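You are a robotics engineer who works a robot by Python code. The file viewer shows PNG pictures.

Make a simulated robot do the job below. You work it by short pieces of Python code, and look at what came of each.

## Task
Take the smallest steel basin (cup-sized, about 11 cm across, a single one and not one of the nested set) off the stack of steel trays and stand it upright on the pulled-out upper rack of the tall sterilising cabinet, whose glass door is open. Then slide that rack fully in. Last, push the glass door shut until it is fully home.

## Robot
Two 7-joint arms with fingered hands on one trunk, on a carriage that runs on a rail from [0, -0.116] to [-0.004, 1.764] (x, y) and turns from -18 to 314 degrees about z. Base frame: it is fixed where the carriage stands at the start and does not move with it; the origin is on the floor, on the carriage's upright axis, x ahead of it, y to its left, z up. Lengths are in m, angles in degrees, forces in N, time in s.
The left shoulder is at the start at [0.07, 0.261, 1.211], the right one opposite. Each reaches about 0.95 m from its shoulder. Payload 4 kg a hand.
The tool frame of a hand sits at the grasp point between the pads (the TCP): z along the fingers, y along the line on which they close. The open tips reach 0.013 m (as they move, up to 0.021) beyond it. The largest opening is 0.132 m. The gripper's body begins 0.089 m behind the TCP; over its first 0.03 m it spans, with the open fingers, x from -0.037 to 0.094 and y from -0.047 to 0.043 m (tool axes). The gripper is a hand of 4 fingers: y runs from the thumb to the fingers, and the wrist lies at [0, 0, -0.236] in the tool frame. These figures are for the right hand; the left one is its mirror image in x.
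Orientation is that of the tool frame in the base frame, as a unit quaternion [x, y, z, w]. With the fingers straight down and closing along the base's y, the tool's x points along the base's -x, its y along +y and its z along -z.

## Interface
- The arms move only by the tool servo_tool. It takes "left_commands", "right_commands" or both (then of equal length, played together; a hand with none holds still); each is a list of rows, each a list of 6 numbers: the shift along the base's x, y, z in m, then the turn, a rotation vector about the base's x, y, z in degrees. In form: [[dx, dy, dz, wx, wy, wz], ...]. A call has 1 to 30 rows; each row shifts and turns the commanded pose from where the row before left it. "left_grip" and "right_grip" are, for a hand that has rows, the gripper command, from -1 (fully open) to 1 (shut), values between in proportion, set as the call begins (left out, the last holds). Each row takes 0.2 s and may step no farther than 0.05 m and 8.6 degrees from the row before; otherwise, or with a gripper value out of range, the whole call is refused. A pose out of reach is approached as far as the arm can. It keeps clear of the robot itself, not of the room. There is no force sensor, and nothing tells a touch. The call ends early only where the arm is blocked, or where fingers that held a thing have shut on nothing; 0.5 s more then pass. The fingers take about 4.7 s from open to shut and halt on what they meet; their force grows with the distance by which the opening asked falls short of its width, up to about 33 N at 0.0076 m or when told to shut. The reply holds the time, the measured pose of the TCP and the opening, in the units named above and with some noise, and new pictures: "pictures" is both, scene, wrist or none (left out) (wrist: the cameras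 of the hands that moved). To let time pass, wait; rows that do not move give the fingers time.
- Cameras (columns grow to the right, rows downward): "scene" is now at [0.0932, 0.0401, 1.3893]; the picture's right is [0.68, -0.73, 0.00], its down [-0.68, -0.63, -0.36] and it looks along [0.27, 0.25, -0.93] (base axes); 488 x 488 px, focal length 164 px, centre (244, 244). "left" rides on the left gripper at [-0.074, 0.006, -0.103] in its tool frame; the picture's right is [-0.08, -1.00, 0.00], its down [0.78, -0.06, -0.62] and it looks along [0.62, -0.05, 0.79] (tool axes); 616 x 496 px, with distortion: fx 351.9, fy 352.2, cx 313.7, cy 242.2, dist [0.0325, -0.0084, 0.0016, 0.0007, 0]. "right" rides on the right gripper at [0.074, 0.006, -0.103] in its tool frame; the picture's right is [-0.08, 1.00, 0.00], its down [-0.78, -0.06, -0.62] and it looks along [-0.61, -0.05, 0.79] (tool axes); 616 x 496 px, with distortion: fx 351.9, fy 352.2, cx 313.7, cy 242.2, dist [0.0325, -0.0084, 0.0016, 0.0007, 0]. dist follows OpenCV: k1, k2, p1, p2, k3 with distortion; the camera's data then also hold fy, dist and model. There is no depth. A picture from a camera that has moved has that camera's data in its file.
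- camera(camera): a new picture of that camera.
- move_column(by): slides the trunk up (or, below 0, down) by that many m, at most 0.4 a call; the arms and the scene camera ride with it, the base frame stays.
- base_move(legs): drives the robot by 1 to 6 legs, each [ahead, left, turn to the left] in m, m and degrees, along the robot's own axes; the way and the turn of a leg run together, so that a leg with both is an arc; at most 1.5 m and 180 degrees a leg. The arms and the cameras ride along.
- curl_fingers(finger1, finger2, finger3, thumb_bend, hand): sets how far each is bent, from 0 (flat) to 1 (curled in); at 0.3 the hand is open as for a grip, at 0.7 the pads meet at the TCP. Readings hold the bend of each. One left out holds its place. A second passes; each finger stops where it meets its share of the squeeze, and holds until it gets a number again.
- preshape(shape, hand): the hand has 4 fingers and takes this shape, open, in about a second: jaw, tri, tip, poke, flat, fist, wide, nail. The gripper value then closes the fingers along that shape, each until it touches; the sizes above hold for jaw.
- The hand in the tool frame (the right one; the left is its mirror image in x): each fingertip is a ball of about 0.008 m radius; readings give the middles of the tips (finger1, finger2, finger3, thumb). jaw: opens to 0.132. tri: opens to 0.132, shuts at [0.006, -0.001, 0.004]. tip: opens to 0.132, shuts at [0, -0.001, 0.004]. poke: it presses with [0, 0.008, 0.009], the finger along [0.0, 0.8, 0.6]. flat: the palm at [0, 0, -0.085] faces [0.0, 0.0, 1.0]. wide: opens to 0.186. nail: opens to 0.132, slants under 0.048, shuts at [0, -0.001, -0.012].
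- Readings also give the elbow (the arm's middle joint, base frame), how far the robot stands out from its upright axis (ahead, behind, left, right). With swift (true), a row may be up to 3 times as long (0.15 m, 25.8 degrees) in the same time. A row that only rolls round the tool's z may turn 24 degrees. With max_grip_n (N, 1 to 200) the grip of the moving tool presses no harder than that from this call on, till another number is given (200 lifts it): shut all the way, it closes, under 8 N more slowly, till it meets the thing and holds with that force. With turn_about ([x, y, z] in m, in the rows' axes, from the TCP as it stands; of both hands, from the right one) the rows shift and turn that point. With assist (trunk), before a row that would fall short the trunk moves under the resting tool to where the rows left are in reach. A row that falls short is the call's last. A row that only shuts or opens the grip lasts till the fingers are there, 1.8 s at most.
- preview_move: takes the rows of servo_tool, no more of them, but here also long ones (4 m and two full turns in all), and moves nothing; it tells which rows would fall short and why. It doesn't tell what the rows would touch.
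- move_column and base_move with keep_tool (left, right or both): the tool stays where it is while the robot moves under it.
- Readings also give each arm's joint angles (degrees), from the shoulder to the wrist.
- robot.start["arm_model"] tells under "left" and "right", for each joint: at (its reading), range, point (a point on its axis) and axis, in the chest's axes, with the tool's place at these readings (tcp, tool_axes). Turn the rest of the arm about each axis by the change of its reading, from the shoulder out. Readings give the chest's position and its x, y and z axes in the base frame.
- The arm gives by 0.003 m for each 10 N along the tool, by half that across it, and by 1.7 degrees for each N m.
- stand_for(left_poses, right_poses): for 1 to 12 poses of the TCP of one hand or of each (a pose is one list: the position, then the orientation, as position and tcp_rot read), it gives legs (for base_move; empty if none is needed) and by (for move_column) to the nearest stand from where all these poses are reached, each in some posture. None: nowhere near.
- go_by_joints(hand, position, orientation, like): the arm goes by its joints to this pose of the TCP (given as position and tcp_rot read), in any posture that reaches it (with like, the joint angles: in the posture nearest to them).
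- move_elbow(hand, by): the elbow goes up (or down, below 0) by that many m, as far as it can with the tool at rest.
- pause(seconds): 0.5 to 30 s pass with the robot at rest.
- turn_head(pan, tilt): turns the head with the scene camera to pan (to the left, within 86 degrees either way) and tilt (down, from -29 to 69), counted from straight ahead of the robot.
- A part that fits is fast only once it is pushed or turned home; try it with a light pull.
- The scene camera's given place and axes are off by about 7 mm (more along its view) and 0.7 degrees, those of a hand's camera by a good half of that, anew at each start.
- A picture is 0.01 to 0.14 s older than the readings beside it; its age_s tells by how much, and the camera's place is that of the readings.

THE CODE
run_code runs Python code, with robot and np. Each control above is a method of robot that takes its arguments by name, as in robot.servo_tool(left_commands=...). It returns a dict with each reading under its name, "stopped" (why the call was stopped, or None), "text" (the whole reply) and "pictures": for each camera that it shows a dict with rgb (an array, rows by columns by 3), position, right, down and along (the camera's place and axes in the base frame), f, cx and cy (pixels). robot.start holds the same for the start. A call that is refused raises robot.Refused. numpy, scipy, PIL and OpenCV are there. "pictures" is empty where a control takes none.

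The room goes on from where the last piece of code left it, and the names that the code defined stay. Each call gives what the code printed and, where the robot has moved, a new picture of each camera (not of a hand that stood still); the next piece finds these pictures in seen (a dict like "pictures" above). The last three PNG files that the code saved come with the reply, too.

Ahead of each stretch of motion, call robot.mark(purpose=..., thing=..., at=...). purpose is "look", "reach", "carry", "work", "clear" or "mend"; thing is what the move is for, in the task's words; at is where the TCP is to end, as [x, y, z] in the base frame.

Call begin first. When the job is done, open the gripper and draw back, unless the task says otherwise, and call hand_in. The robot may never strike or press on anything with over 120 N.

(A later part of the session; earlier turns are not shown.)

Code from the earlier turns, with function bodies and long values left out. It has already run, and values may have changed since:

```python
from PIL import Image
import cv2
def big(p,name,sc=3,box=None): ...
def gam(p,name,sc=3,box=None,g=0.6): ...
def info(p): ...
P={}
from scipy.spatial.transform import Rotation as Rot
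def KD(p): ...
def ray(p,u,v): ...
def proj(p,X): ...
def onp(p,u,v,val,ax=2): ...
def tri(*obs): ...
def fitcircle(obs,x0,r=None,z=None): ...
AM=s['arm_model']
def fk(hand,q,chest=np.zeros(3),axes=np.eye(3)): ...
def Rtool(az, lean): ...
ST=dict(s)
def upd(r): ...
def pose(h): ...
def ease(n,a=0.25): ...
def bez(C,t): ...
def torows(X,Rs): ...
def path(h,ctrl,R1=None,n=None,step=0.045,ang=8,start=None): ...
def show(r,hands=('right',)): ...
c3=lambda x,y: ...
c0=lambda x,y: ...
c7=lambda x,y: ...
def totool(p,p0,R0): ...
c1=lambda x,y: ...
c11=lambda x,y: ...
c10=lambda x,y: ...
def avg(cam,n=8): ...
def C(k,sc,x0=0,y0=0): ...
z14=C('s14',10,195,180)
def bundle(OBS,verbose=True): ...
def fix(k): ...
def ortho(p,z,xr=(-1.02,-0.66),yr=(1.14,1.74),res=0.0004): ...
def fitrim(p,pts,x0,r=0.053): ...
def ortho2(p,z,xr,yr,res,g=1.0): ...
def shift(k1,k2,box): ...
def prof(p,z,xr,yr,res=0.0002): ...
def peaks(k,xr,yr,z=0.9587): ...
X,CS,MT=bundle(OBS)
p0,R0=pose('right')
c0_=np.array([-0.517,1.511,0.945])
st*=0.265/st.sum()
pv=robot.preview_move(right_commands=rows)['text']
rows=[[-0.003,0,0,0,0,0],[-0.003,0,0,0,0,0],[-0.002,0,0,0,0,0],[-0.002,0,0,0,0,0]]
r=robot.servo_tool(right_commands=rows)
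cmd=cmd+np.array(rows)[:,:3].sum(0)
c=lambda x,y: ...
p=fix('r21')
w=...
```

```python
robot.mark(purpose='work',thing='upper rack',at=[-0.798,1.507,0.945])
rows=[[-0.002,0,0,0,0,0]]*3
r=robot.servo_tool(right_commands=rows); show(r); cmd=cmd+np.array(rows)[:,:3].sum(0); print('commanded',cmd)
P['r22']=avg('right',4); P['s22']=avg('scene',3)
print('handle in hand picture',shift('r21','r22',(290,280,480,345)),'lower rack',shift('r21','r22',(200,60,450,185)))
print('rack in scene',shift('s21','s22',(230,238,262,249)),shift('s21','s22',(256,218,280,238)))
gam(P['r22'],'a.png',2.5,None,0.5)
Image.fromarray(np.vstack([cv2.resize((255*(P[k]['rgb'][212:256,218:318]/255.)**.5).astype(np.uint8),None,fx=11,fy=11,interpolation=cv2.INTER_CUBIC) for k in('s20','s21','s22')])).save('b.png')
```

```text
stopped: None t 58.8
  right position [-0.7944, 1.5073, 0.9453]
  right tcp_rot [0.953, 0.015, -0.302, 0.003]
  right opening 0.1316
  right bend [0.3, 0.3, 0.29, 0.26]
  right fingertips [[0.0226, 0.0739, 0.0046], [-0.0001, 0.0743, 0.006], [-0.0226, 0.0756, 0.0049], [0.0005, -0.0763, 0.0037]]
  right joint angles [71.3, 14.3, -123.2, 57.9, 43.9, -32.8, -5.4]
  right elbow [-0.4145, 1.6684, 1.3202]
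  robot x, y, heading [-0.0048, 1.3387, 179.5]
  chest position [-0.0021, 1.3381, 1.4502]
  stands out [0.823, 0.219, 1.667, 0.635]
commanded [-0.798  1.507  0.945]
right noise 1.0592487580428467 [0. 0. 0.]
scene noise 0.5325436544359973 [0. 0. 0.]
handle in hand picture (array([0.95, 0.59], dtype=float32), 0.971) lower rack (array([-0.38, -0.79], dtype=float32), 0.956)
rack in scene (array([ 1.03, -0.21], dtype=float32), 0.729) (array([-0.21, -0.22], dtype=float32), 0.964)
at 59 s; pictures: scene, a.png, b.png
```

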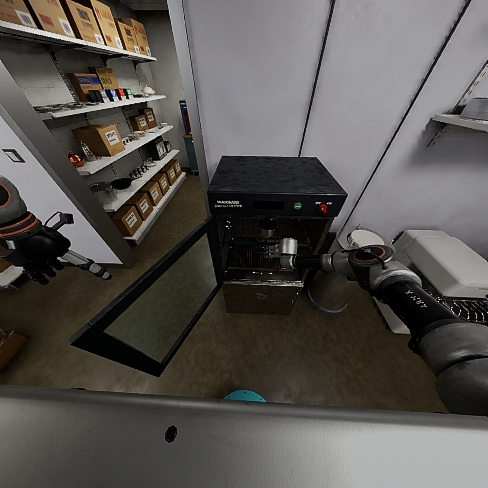

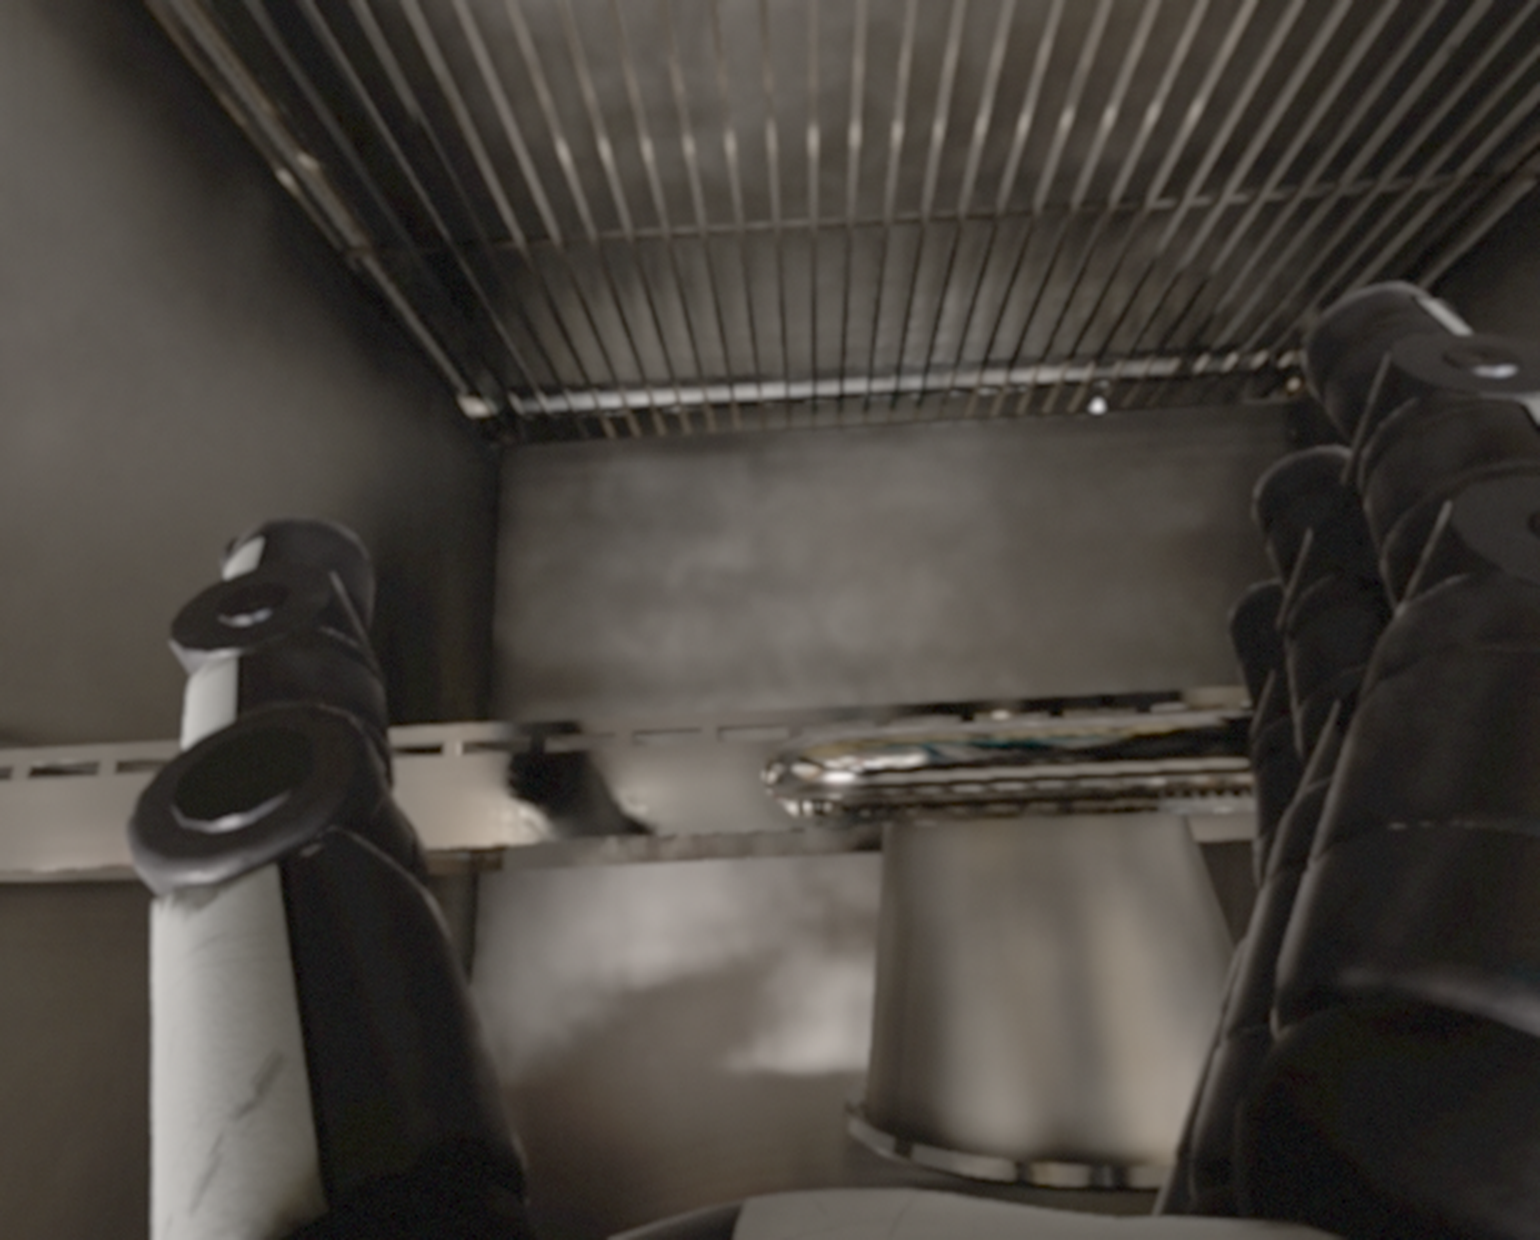

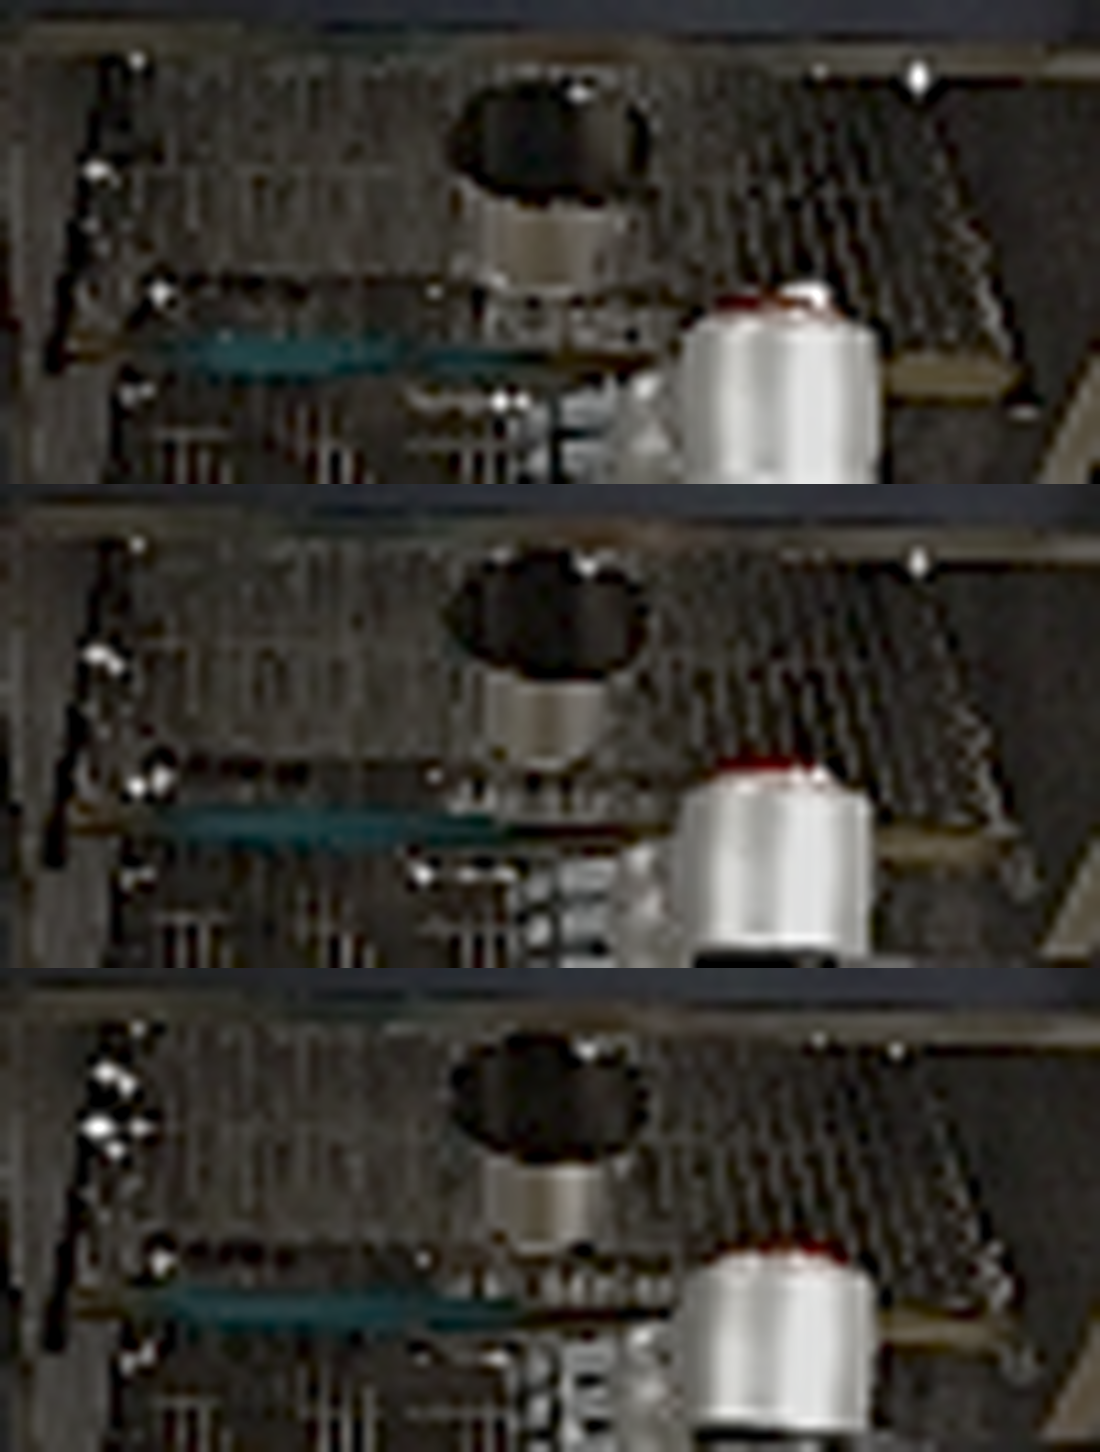

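```python
print(X['doorTO'],X['seamO'],X['hingeTO'])
l13p=fix('l13'); e=[onp(l13p,x/2.5-.5,y/2.5-.5,1.2133) for x,y in[(790,740),(1395,0)]]; print(e,np.degrees(np.arctan2(*(e[0]-e[1])[1::-1])))
H=np.array([-0.781,1.143]); phi0=np.degrees(np.arctan2(*(X['doorTO'][:2]-H)[::-1])); print('phi0',phi0,np.linalg.norm(X['doorTO'][:2]-H))
def Rleft(az,down,roll=0):
    return Rot.from_euler('z',az-90,degrees=True)*Rot.from_euler('x',90-down,degrees=True)*Rot.from_quat([1,0,0,0])*Rot.from_euler('z',roll,degrees=True)
TIPS=np.array([[0.023,0.008,0.005],[0,0.008,0.005],[-0.023,0.008,0.005],[0,-0.01,0.004]])
def doorpose(phi,gap=0,rad=0.36,zc=1.186,roll=(0,0),azs=(104,168),dn=(32,20)):
    u=(phi-phi0)/(91-phi0); R=Rleft(azs[0]+(azs[1]-azs[0])*u,dn[0]+(dn[1]-dn[0])*u,roll[0]+(roll[1]-roll[0])*u)
    a=np.radians(phi); t=np.array([np.cos(a),np.sin(a),0]); n=np.array([np.sin(a),-np.cos(a),0])
    sup=(R.apply(TIPS)@-n).max()+0.008
    return np.r_[H,zc]+rad*t+(sup+gap)*n,R
chest=np.array(ST['chest position']); axes=np.array(ST['chest axes'])
def simik(h,q,poses):
    q=np.array(q,float); out=[]; lim=np.array(AM[h]['range'])
    for p,R in poses:
        for it in range(12):
            t,T,pts=fk(h,q,chest,axes); err=np.r_[p-t,0.3*(R*Rot.from_matrix(T).inv()).as_rotvec()]
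            if np.linalg.norm(err)<2e-4: break
            J=np.zeros((6,7))
            for i in range(7):
                dq=q.copy();dq[i]+=0.01;t2,T2,_=fk(h,dq,chest,axes); J[:,i]=np.r_[t2-t,0.3*(Rot.from_matrix(T2)*Rot.from_matrix(T).inv()).as_rotvec()]/np.radians(0.01)
            q=np.clip(q+np.degrees(J.T@np.linalg.solve(J@J.T+1e-4*np.eye(6),err)),lim[:,0],lim[:,1])
        out.append((q.copy(),pts,np.linalg.norm(err)))
    return out
def rows2poses(p,R,rows):
    out=[]
    for w in rows: p=p+np.array(w[:3]); R=Rot.from_rotvec(w[3:],degrees=True)*R; out.append((p,R))
    return out
pl,Rl=pose('left'); print(pl,ST['left_joint angles'])
pa,Ra=doorpose(phi0,0.035); print(pa)
lrows=path('left',[[-0.43,0.87,1.19],pa],Ra,n=18)
phis=np.linspace(phi0,91,24)
sol=simik('left',ST['left_joint angles'],rows2poses(pl,Rl,lrows)+[doorpose(f) for f in phis])
for i,(q,pts,e) in enumerate(sol):
    if i%3==2: print(i,np.round(q),'elbow',pts[3].round(2),'wrist',pts[5].round(2),round(e,4))
PP=[(pl,Rl)]+rows2poses(pl,Rl,lrows)[2::3]+[doorpose(f) for f in phis]
print(robot.preview_move(left_commands=torows([a for a,b in PP],[b for a,b in PP]))['text'])
```

```text
[-0.2268  0.8943  1.2128] [-0.273   0.9142  1.2136] [-0.7755  1.1438  1.2138]
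[array([-0.2274,  0.8943,  1.2133]), array([-0.4325,  0.991 ,  1.2133])] -25.23631507839871
phi0 -24.163127890333442 0.6074704527427292
[-0.3602  0.885   1.3104] [13.3, 116.6, -16.4, 119.2, -67.8, 76.4, -70.4]
[-0.476   0.9434  1.186 ]
2 [ 16. 113. -21. 117. -66.  75. -73.] elbow [-0.07  0.73  1.59] wrist [-0.37  0.86  1.53] 0.0
5 [ 21. 107. -32. 111. -61.  70. -80.] elbow [-0.07  0.72  1.55] wrist [-0.38  0.81  1.49] 0.0
8 [ 23. 101. -41. 104. -53.  65. -88.] elbow [-0.08  0.71  1.51] wrist [-0.39  0.78  1.44] 0.0
11 [ 23.  95. -46.  99. -43.  61. -96.] elbow [-0.09  0.7   1.47] wrist [-0.41  0.75  1.38] 0.0
14 [  22.   89.  -49.   96.  -33.   59. -102.] elbow [-0.11  0.71  1.43] wrist [-0.42  0.75  1.33] 0.0
17 [  21.   87.  -50.   95.  -28.   58. -105.] elbow [-0.11  0.71  1.41] wrist [-0.43  0.75  1.31] 0.0001
20 [  16.   92.  -54.  117.  -23.   33. -105.] elbow [-0.1   0.7   1.44] wrist [-0.37  0.84  1.31] 0.0
23 [ 21.  85. -58. 128. -53.  13. -71.] elbow [-0.11  0.71  1.4 ] wrist [-0.32  0.95  1.3 ] 0.0001
26 [  40.   67.  -61.  137. -135.   30.   22.] elbow [-0.19  0.74  1.33] wrist [-0.31  1.06  1.3 ] 0.0
29 [  36.   44.  -55.  136. -155.   54.   35.] elbow [-0.26  0.84  1.23] wrist [-0.32  1.16  1.29] 0.0
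32 [  36.   25.  -55.  126. -164.   65.   37.] elbow [-0.3   0.95  1.18] wrist [-0.34  1.26  1.29] 0.0268
35 [  52.   15.  -69.  111. -164.   68.   55.] elbow [-0.37  1.01  1.23] wrist [-0.39  1.34  1.29] 0.0788
38 [  84.    1. -102.   86. -164.   64.   93.] elbow [-0.44  1.1   1.4 ] wrist [-0.47  1.41  1.27] 0.0205
41 [  84.  -10. -103.   58. -164.   55.   93.] elbow [-0.43  1.18  1.4 ] wrist [-0.55  1.46  1.27] 0.0
left hand would fall short: row 25, 26, 27, 28, 29, 30 (row 25: the arm would meet the other arm; short by 0.014 m and 1.0 degrees; the last pose is in reach with the trunk moved by -0.05 m; with assist the robot looks for a place from which the rows are in reach)
left fingertips at the last pose, as now bent (base frame): [[-0.759, 1.477, 1.114], [-0.754, 1.499, 1.114], [-0.749, 1.522, 1.114], [-0.803, 1.509, 1.256]]
at 59 s; pictures: scene
```

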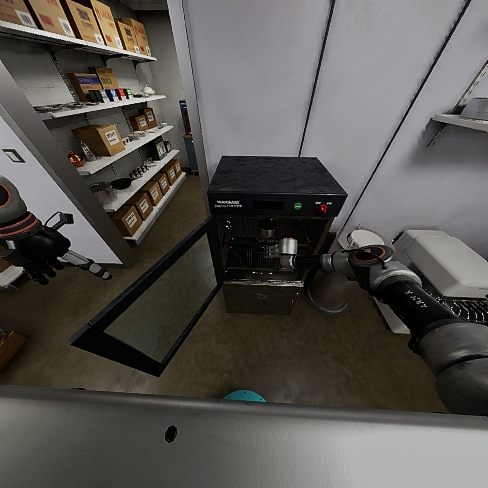

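```python
HP=[(x,y,z,r) for x in(-0.023,0,0.023) for y,z,r in[(0.008,0.005,0.008),(0.021,-0.008,0.009),(0.042,-0.038,0.01)]]+[(0,-0.01,0.004,0.008),(0,-0.022,-0.008,0.009),(0,-0.042,-0.04,0.01)]
HP=np.array(HP); BODY=np.array([(x,y,z) for x in(-0.094,0.04) for y in(-0.047,0.046) for z in(-0.089,-0.138)])
def doorpose(phi,gap=0,rad=0.37,zc=1.184,az=(112,122,156),dn=(48,48,34),roll=(-75,-75,-65)):
    u=(phi-phi0)/(91-phi0); f=lambda v:np.polyval(np.polyfit([0,.5,1],v,2),min(u,1)); R=Rleft(f(az),f(dn),f(roll))
    a=np.radians(phi); t=np.array([np.cos(a),np.sin(a),0]); n=np.array([np.sin(a),-np.cos(a),0])
    sup=(R.apply(HP[:,:3])@-n+HP[:,3]); tip=R.apply([0.023,0.008,0.005])
    p=np.r_[H,zc-tip[2]]+(rad-tip@t)*t+(sup.max()+gap)*n
    doorpose.info=(HP[sup.argmax(),:3],round(sup.max()-(R.apply(BODY)@-n).max(),3),round(p[2]+R.apply(HP[sup.argmax(),:3])[2],3))
    return p,R
pa,Ra=doorpose(phi0,0.035); print(pa,(Ra*Rl.inv()).as_rotvec(degrees=True))
lrows=path('left',[[-0.40,0.82,1.30],[-0.47,0.86,1.18],pa],Ra,n=24)
phis=np.linspace(phi0,91,21)
sol=simik('left',ST['left_joint angles'],rows2poses(pl,Rl,lrows)+[doorpose(f) for f in phis])
for i,(q,pts,e) in enumerate(sol):
    if i%2==0:
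        ex=''
        if i>=24: doorpose(phis[i-24]); ex=(round(phis[i-24]),doorpose.info)
        print(i,np.round(q),'el',pts[3].round(2),'wr',pts[5].round(2),round(e,4),ex)
# clearance of the still open hand to the open door on the way in
a=np.radians(phi0); n=np.array([np.sin(a),-np.cos(a),0]); OP=np.vstack([BODY,[(x,y,0.013) for x in(-.031,.031) for y in(-.085,.082)]])
for i,(p,R) in enumerate(rows2poses(pl,Rl,lrows)):
    Q=p+R.apply(OP); print(i,round(np.hypot(np.maximum((Q-np.r_[H,0])@n,0),np.maximum(Q[:,2]-1.214,0)).min(),3),end='; ')
print(np.abs(np.linalg.norm(np.array(lrows)[:,3:],axis=1)).max())
```

```text
[-0.4678  0.9281  1.1742] [ 42.4315 -21.2167  92.4897]
0 [ 13. 117. -17. 119. -67.  76. -70.] el [-0.07  0.74  1.61] wr [-0.36  0.88  1.55] 0.0 
2 [ 13. 116. -18. 116. -66.  77. -69.] el [-0.07  0.74  1.61] wr [-0.37  0.86  1.54] 0.0001 
4 [ 10. 114. -18. 111. -63.  77. -66.] el [-0.08  0.73  1.6 ] wr [-0.39  0.84  1.53] 0.0 
6 [  6. 112. -18. 105. -60.  76. -62.] el [-0.09  0.73  1.58] wr [-0.41  0.81  1.52] 0.0 
8 [  1. 109. -16. 101. -56.  75. -57.] el [-0.1   0.72  1.57] wr [-0.42  0.79  1.49] 0.0 
10 [ -3. 107. -14.  98. -53.  73. -51.] el [-0.11  0.72  1.55] wr [-0.43  0.77  1.47] 0.0 
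12 [ -8. 104. -12.  96. -50.  70. -45.] el [-0.12  0.72  1.53] wr [-0.44  0.76  1.45] 0.0 
14 [-12. 102. -10.  95. -47.  66. -39.] el [-0.12  0.71  1.52] wr [-0.44  0.75  1.42] 0.0 
16 [-16. 100. -10.  95. -44.  61. -32.] el [-0.12  0.71  1.5 ] wr [-0.44  0.75  1.4 ] 0.0 
18 [-17.  98. -11.  97. -42.  56. -25.] el [-0.12  0.71  1.49] wr [-0.43  0.76  1.37] 0.0 
20 [-13.  97. -15. 100. -41.  50. -18.] el [-0.11  0.71  1.48] wr [-0.42  0.77  1.36] 0.0 
22 [-10.  97. -20. 102. -39.  46. -15.] el [-0.11  0.71  1.48] wr [-0.41  0.78  1.35] 0.0 
24 [ -8.  99. -24. 109. -39.  39. -12.] el [-0.11  0.71  1.49] wr [-0.39  0.81  1.35] 0.0002 (-24, (array([ 0.023,  0.021, -0.008]), np.float64(0.021), np.float64(1.191)))
26 [-22. 103. -13. 121. -47.  27.   2.] el [-0.13  0.71  1.51] wr [-0.37  0.89  1.35] 0.0002 (-13, (array([0.023, 0.008, 0.005]), np.float64(0.031), np.float64(1.184)))
28 [-41. 116.   1. 129. -47.  10.  12.] el [-0.2   0.74  1.55] wr [-0.36  0.96  1.35] 0.0002 (-1, (array([0.023, 0.008, 0.005]), np.float64(0.041), np.float64(1.184)))
30 [-51. 134.   9. 134. -42.  -8.  21.] el [-0.3   0.81  1.59] wr [-0.35  1.04  1.35] 0.0001 (10, (array([0.023, 0.008, 0.005]), np.float64(0.051), np.float64(1.184)))
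32 [-56. 147.  16. 134. -30. -20.  23.] el [-0.36  0.88  1.6 ] wr [-0.37  1.11  1.35] 0.0108 (22, (array([0.023, 0.008, 0.005]), np.float64(0.052), np.float64(1.184)))
34 [-66. 147.  31. 133.  -2. -29.   2.] el [-0.38  0.89  1.56] wr [-0.39  1.16  1.35] 0.0424 (33, (array([0.023, 0.008, 0.005]), np.float64(0.047), np.float64(1.184)))
36 [-66. 147.  41. 128.   9. -35.  -3.] el [-0.38  0.89  1.56] wr [-0.44  1.18  1.4 ] 0.1354 (45, (array([0.023, 0.008, 0.005]), np.float64(0.043), np.float64(1.184)))
38 [-66. 147.  46. 120.  12. -39.  -0.] el [-0.38  0.89  1.56] wr [-0.48  1.19  1.42] 0.2217 (56, (array([0.023, 0.008, 0.005]), np.float64(0.04), np.float64(1.184)))
40 [-66. 147.  47. 113.  13. -42.   3.] el [-0.38  0.9   1.56] wr [-0.52  1.18  1.44] 0.3031 (68, (array([0.023, 0.008, 0.005]), np.float64(0.039), np.float64(1.184)))
42 [-66. 147.  48. 106.  14. -46.   7.] el [-0.38  0.9   1.56] wr [-0.56  1.16  1.45] 0.3828 (79, (array([ 0.   , -0.01 ,  0.004]), np.float64(0.04), np.float64(1.173)))
44 [-66. 147.  47. 102.  13. -52.  11.] el [-0.38  0.9   1.56] wr [-0.6   1.14  1.47] 0.4735 (91, (array([ 0.   , -0.01 ,  0.004]), np.float64(0.045), np.float64(1.174)))
0 0.084; 1 0.084; 2 0.085; 3 0.084; 4 0.083; 5 0.081; 6 0.079; 7 0.077; 8 0.076; 9 0.075; 10 0.075; 11 0.076; 12 0.078; 13 0.08; 14 0.081; 15 0.07; 16 0.059; 17 0.047; 18 0.034; 19 0.022; 20 0.012; 21 0.004; 22 0.0; 23 0.0; 5.285430401604017
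at 59 s; pictures: none, as the robot has not moved
```

```python
park=np.array([-0.45,1.86,1.03]); Rpark=Rtool(208,33)
pr,Rr_=pose('right')
rrows=path('right',[[-0.62,1.51,0.945],[-0.50,1.62,1.0],park],Rpark,n=24)
def trial(**kw):
    pa,Ra=doorpose(phi0,0.035,**kw); lrows=path('left',[[-0.40,0.82,1.30],[-0.47,0.86,1.18],pa],Ra,n=24)
    phis=np.linspace(phi0,91,22)
    PL=[(pl,Rl)]+rows2poses(pl,Rl,lrows)[2::3]+[doorpose(f,**kw) for f in phis]
    PR=[(pr,Rr_)]+rows2poses(pr,Rr_,rrows)[2::3]; PR+=[PR[-1]]*22
    r=robot.preview_move(left_commands=torows([a for a,b in PL],[b for a,b in PL]),right_commands=torows([a for a,b in PR],[b for a,b in PR]))
    print(kw,r['text'].split('\n')[0]); return r
r=trial(); print(r.keys())
trial(az=(104,122,160),dn=(48,52,36),roll=(-80,-80,-80));
trial(az=(104,120,160),dn=(42,48,36),roll=(-80,-80,-80),zc=1.10);
```

```text
{} every row is in reach
dict_keys(['stopped', 'text', 'every row is in reach', 'left fingertips at the last pose, as now bent (base frame)', 'right fingertips at the last pose, as now bent (base frame)', 'pictures'])
{'az': (104, 122, 160), 'dn': (48, 52, 36), 'roll': (-80, -80, -80)} every row is in reach
{'az': (104, 120, 160), 'dn': (42, 48, 36), 'roll': (-80, -80, -80), 'zc': 1.1} every row is in reach
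at 59 s; pictures: scene
```

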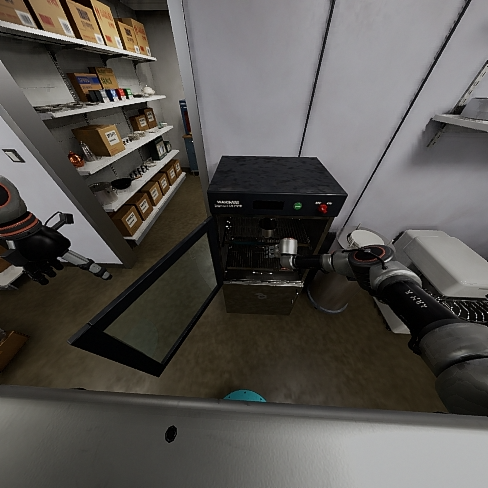

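```python
rrows=path('right',[[-0.62,1.51,0.945],[-0.50,1.62,1.0],park],Rpark); print(len(rrows))
robot.mark(purpose='clear',thing='upper rack',at=park.tolist())
r=robot.servo_tool(right_commands=rrows); show(r)
P['r23']=avg('right',4); P['s23']=avg('scene',3); gam(P['r23'],'a.png',2.5,None,0.5); gam(P['s23'],'b.png',9,(195,180,345,320),0.5)
print('basin in scene',shift('s22','s23',(256,218,280,238)),'header',shift('s22','s23',(210,195,335,214)))
```

```text
15
stopped: None t 62.2
  right position [-0.4527, 1.8607, 1.0296]
  right tcp_rot [0.932, 0.223, -0.277, 0.07]
  right opening 0.1316
  right bend [0.3, 0.3, 0.3, 0.26]
  right fingertips [[0.0226, 0.0739, 0.0046], [-0.0001, 0.0743, 0.006], [-0.0234, 0.0735, 0.0049], [0.0005, -0.0763, 0.0037]]
  right joint angles [75.9, 93.7, -119.1, 117.6, 61.4, -19.1, -80.5]
  right elbow [-0.0702, 1.9755, 1.4329]
  robot x, y, heading [-0.0048, 1.3387, 179.5]
  chest position [-0.0041, 1.3413, 1.4497]
  stands out [0.505, 0.219, 1.666, 0.703]
right noise 0.8475802973598899 [0. 0. 0.]
scene noise 0.5316834395007846 [0. 0. 0.]
basin in scene (array([0.07, 0.17], dtype=float32), 0.936) header (array([ 0.06, -0.11], dtype=float32), 0.993)
at 62 s; pictures: scene, right, a.png, b.png
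```

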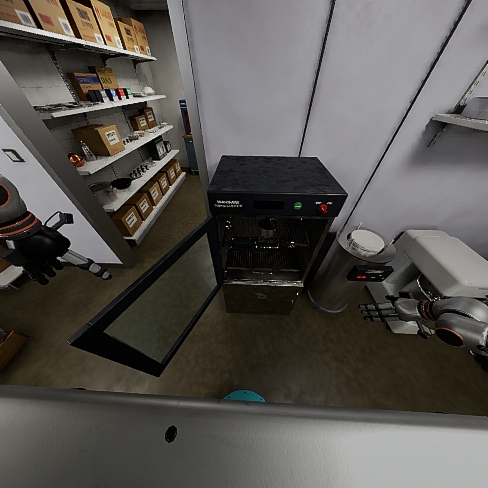

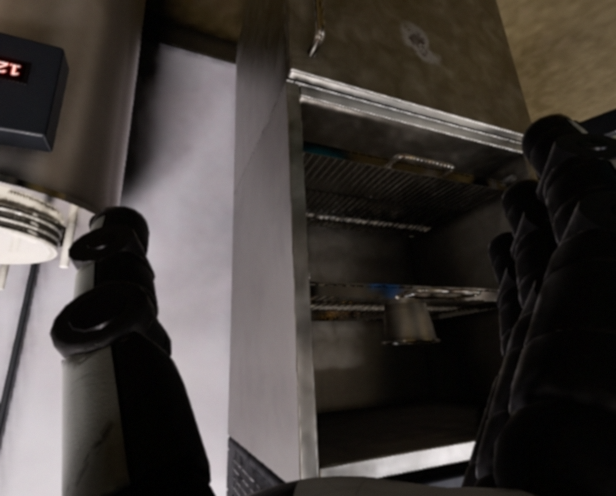

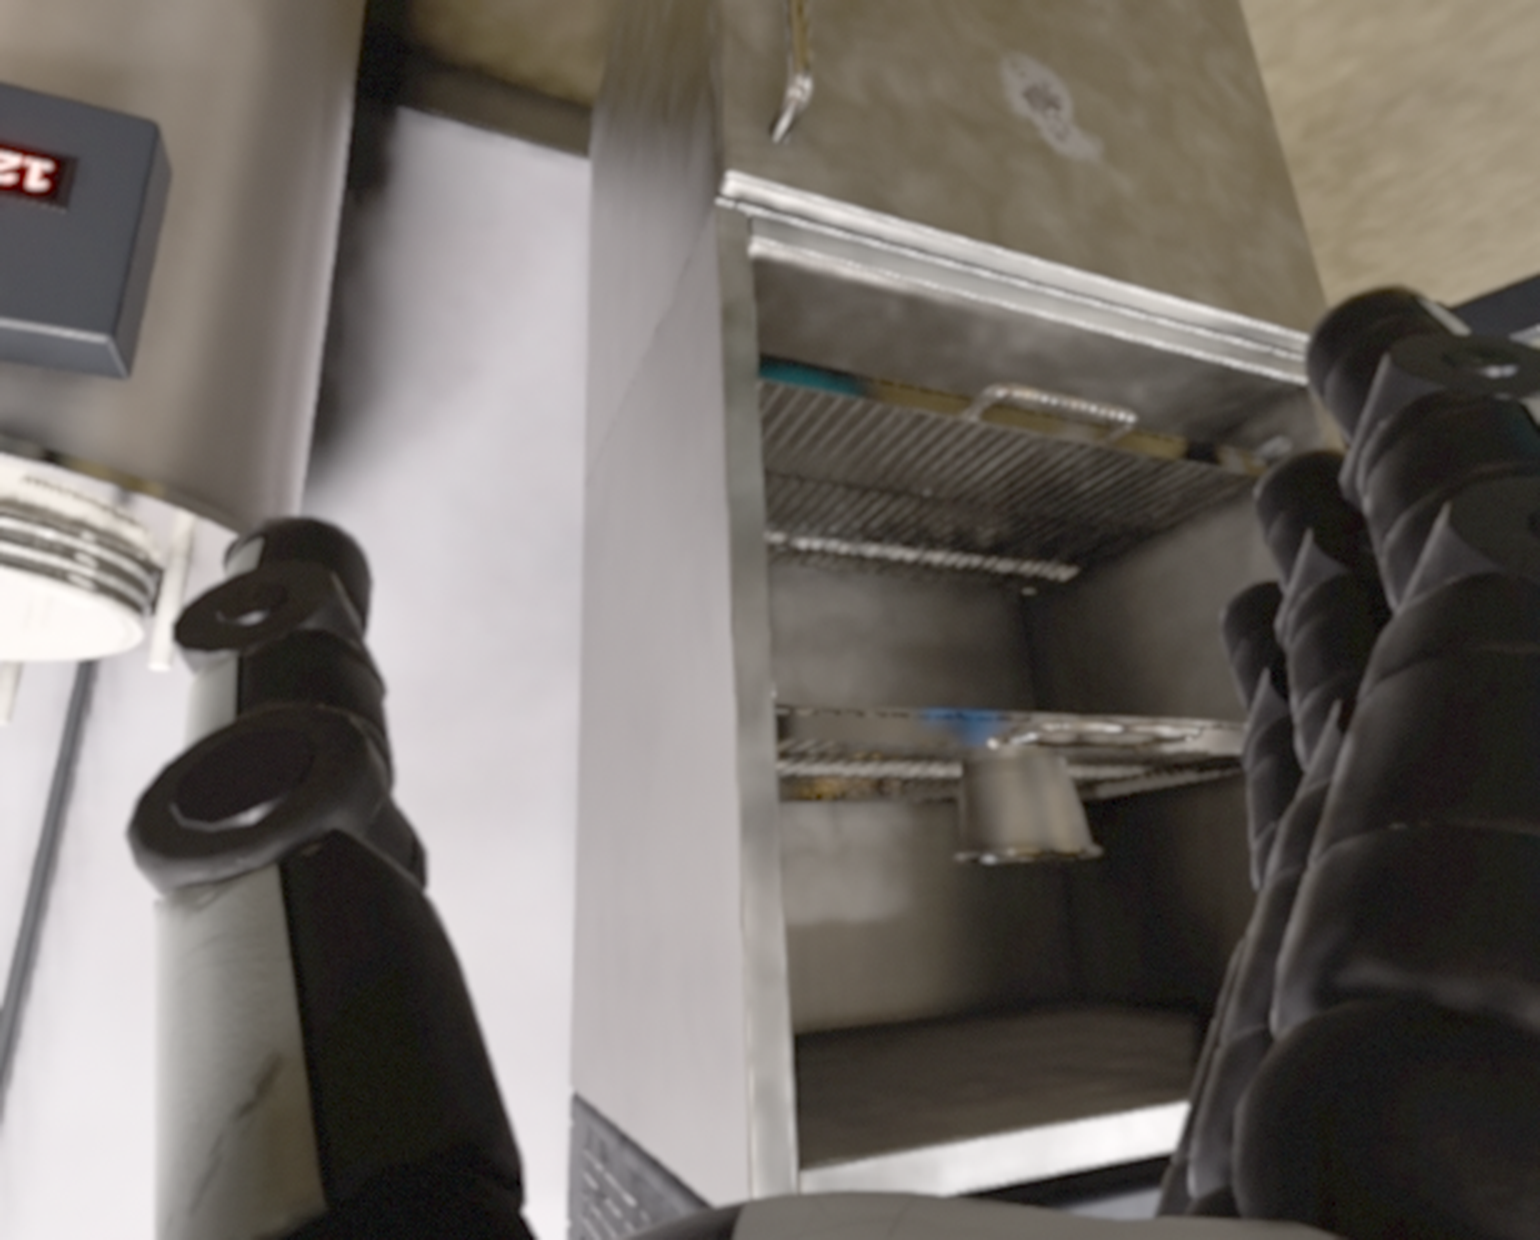

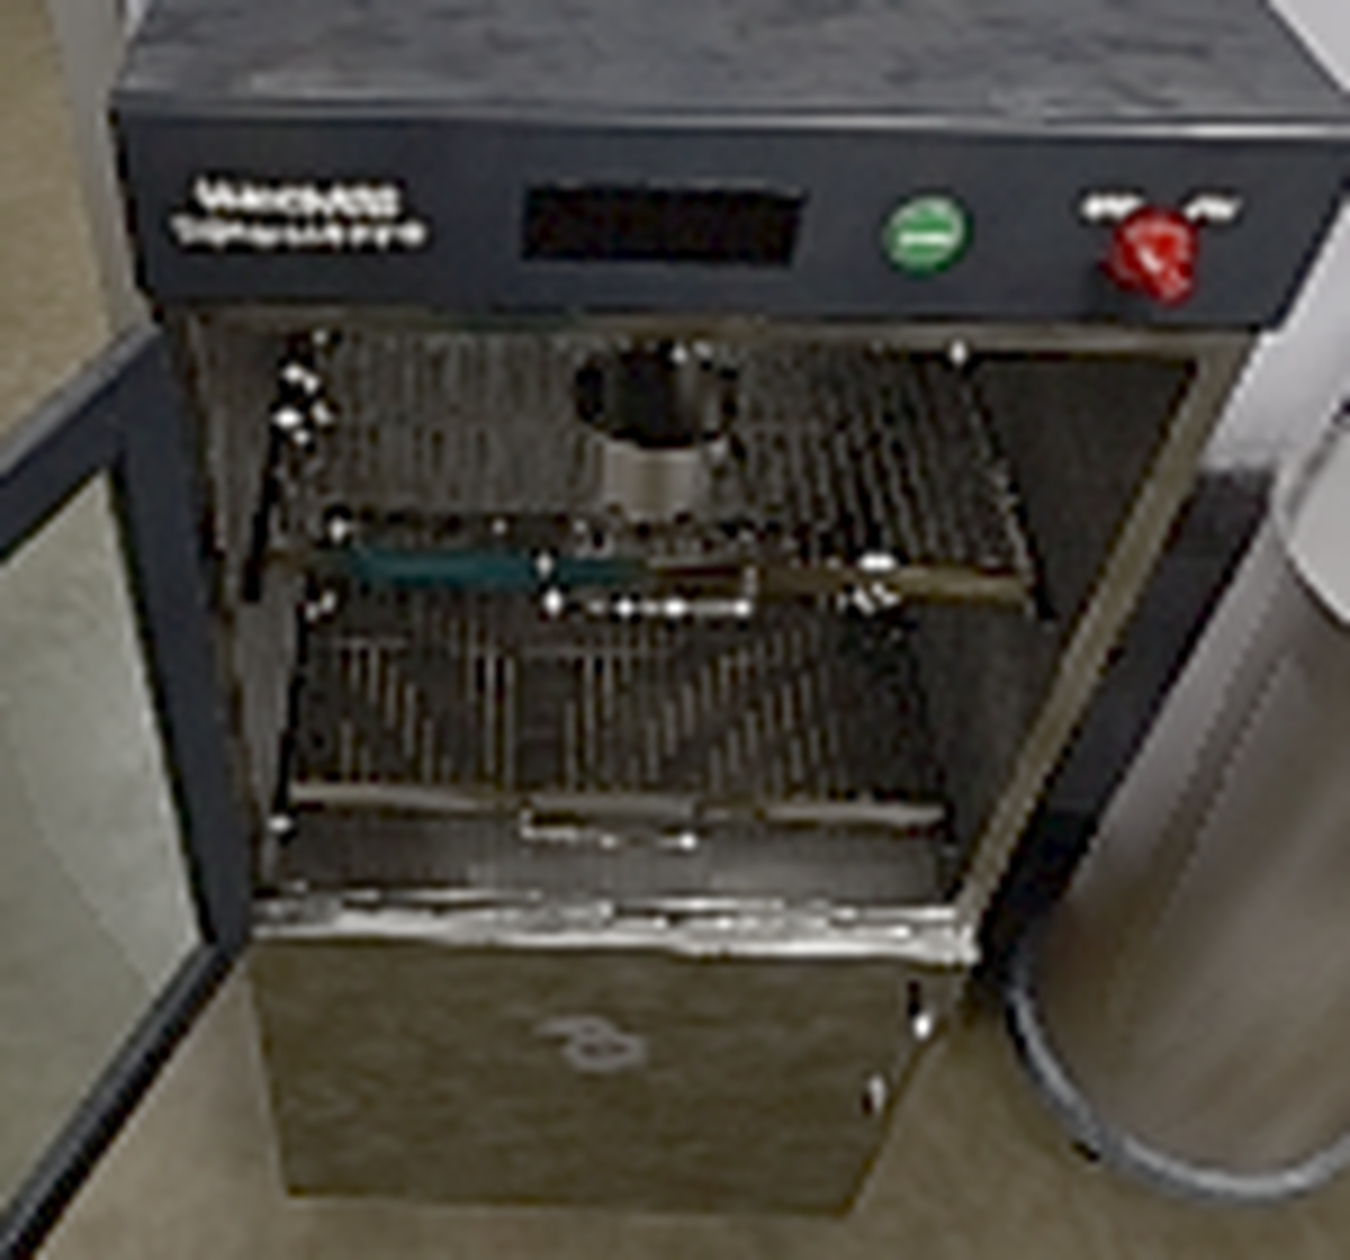

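```python
p=fix('r23'); c=lambda x,y:(x/2.5-0.5,y/2.5-0.5)
print('far end lower/upper',onp(p,*c(1137,415),1.372,1),onp(p,*c(1199,733),1.372,1))
print('root lower/upper',onp(p,*c(966,414),1.512,1),onp(p,*c(991,743),1.512,1))
print('lower door corner',onp(p,*c(727,171),0.612),'body corner',onp(p,*c(733,700),1.74,1))
KW=dict(az=(104,122,162),dn=(44,50,32),roll=(-80,-80,-80))
pl,Rl=pose('left'); pa,Ra=doorpose(phi0,0.035,**KW); lrows=path('left',[[-0.40,0.82,1.30],[-0.47,0.86,1.18],pa],Ra,n=22)
pv=robot.preview_move(left_commands=lrows)['text']; print(pv)
ok=abs(onp(p,*c(1137,415),1.372,1)[0]-onp(p,*c(1199,733),1.372,1)[0])<0.006
if ok and pv.startswith('every row'):
    robot.mark(purpose='reach',thing='glass door',at=pa.tolist())
    r=robot.servo_tool(left_commands=lrows,left_grip=1,max_grip_n=200); show(r,('left',))
    P['l24']=avg('left',2); P['s24']=avg('scene',2); gam(P['l24'],'a.png',2.5,None,0.6); gam(P['s24'],'b.png',5,(0,140,260,400),0.55)
```

```text
far end lower/upper [-0.8122  1.372   0.7044] [-0.8145  1.372   0.9684]
root lower/upper [-0.8533  1.512   0.7065] [-0.8739  1.512   0.9691]
lower door corner [-0.776   1.7412  0.612 ] body corner [-0.7978  1.74    0.9649]
every row is in reach
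left fingertips at the last pose, as now bent (base frame): [[-0.397, 0.928, 1.143], [-0.397, 0.944, 1.159], [-0.397, 0.96, 1.176], [-0.545, 0.925, 1.179]]
stopped: None t 67.1
  left position [-0.4691, 0.9315, 1.1719]
  left tcp_rot [0.627, 0.674, 0.214, -0.328]
  left opening 0.0094
  left bend [0.69, 0.69, 0.69, 0.65]
  left fingertips [[-0.022, 0.0104, 0.0065], [0.0001, 0.0102, 0.0064], [0.0229, 0.0098, 0.0059], [-0.0005, -0.0193, 0.0042]]
  left joint angles [-30.9, 98.2, -3.1, 98.7, -28.8, 50.4, -23.1]
  left elbow [-0.1327, 0.7102, 1.4815]
  robot x, y, heading [-0.0048, 1.3387, 179.5]
  chest position [-0.0043, 1.341, 1.4497]
  stands out [0.518, 0.219, 1.666, 0.702]
left noise 2.2236414039589443 [0. 0. 0.]
scene noise 0.3955687875123175 [0. 0. 0.]
at 67 s; pictures: scene, left, a.png, b.png
```

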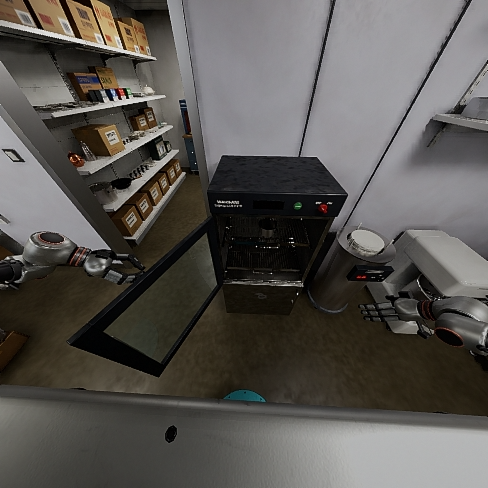

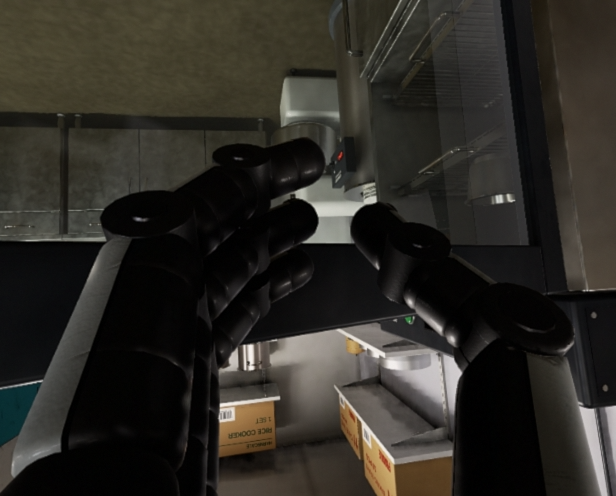

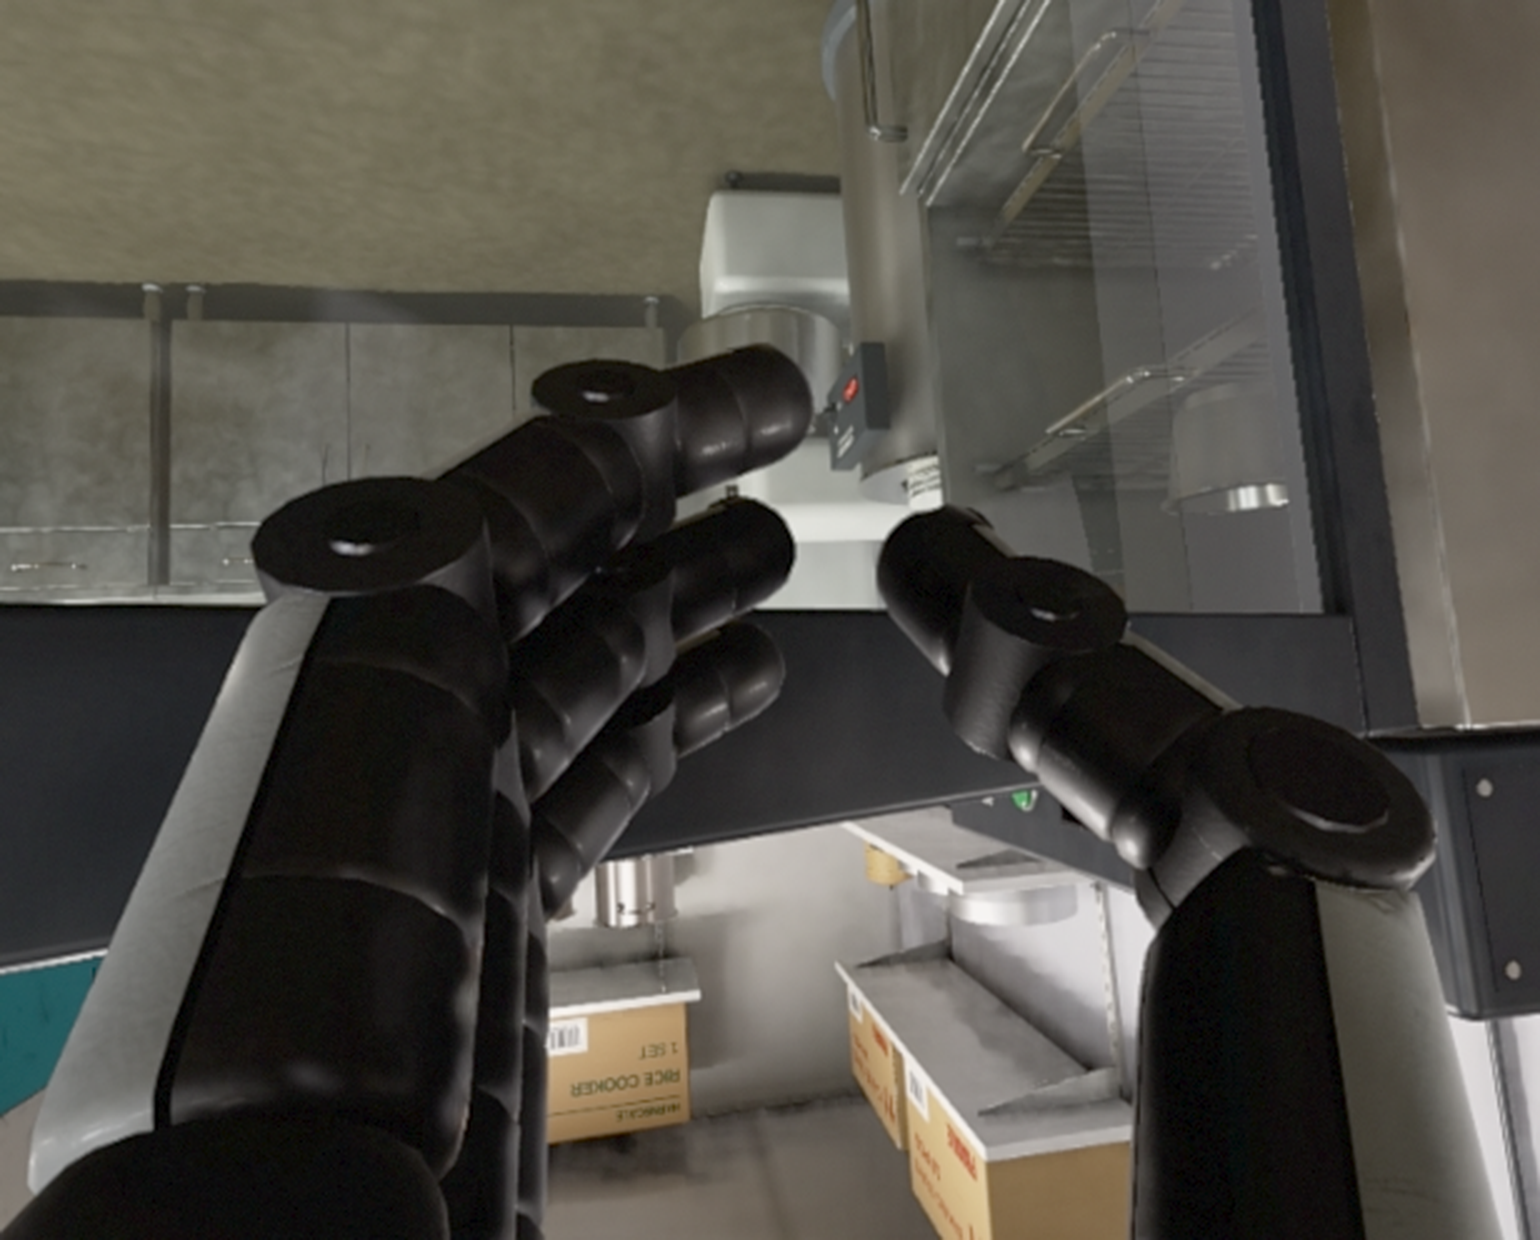

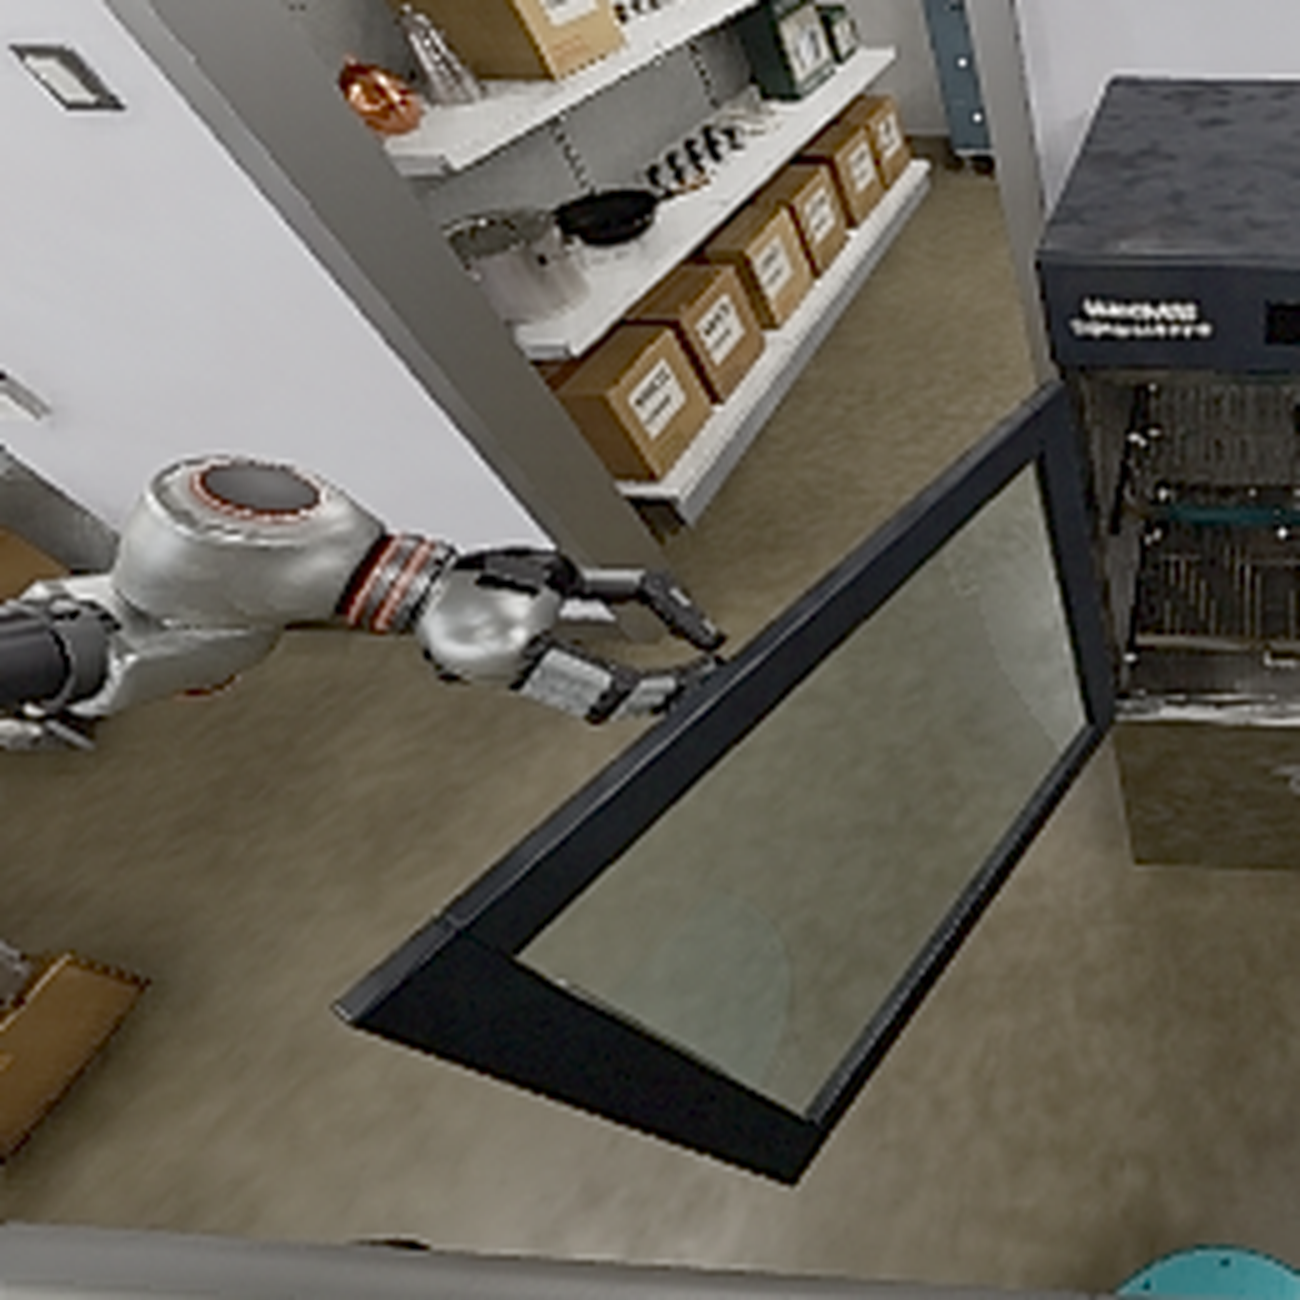

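```python
pl,Rl=pose('left')
v=np.array([1.6,2.4,3.2,4,4.7]+[5.2]*13+[5,4.6,4.1,3.6,3.1,2.6,2.1,1.6,1.1]); phis=phi0+np.cumsum(v)/v.sum()*(86-phi0)
PL=[(pl,Rl),doorpose(phi0,0.022,**KW),doorpose(phi0,0.010,**KW),doorpose(phi0,0.0,**KW)]+[doorpose(f,**KW) for f in phis]
drows=torows([a for a,b in PL],[b for a,b in PL]); print(len(drows),np.linalg.norm(np.array(drows)[:,:3],axis=1).round(3),PL[-1][0])
print(robot.preview_move(left_commands=drows)['text'])
p=fix('l24'); c=lambda x,y:(x/2.5-0.5,y/2.5-0.5)
print('handles',onp(p,*c(1112,36),1.377,1),onp(p,*c(1140,372),1.377,1))
print('hinge',tri((p,*c(1418,727)),(fix('r11'),71,200.5),(fix('s14'),*z14(150,362)[1:])))
```

```text
30 [0.013 0.012 0.01  0.01  0.015 0.02  0.025 0.03  0.033 0.033 0.033 0.033
 0.033 0.033 0.033 0.033 0.033 0.033 0.033 0.033 0.033 0.031 0.029 0.026
 0.023 0.019 0.016 0.013 0.01  0.007] [-0.7368  1.4944  1.1693]
left hand would fall short: row 16, 17, 18, 19, 20, 21, 22, 23, 24, 25, 26, 27, 28, 29 (row 16: joint 1, 2 at its end (1 is at the shoulder); short by 0.021 m and 2.0 degrees; another posture of the arm reaches the last pose; with assist the robot looks for a place from which the rows are in reach)
left fingertips at the last pose, as now bent (base frame): [[-0.727, 1.495, 1.146], [-0.738, 1.503, 1.165], [-0.748, 1.512, 1.183], [-0.748, 1.481, 1.169]]
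handles [-0.829   1.377   0.7049] [-0.8245  1.377   0.9678]
hinge (array([-0.7737,  1.1403,  1.2153]), [[-4.6, -1.7], [2.0, -1.0], [-0.3, -0.8]])
at 67 s; pictures: scene
```

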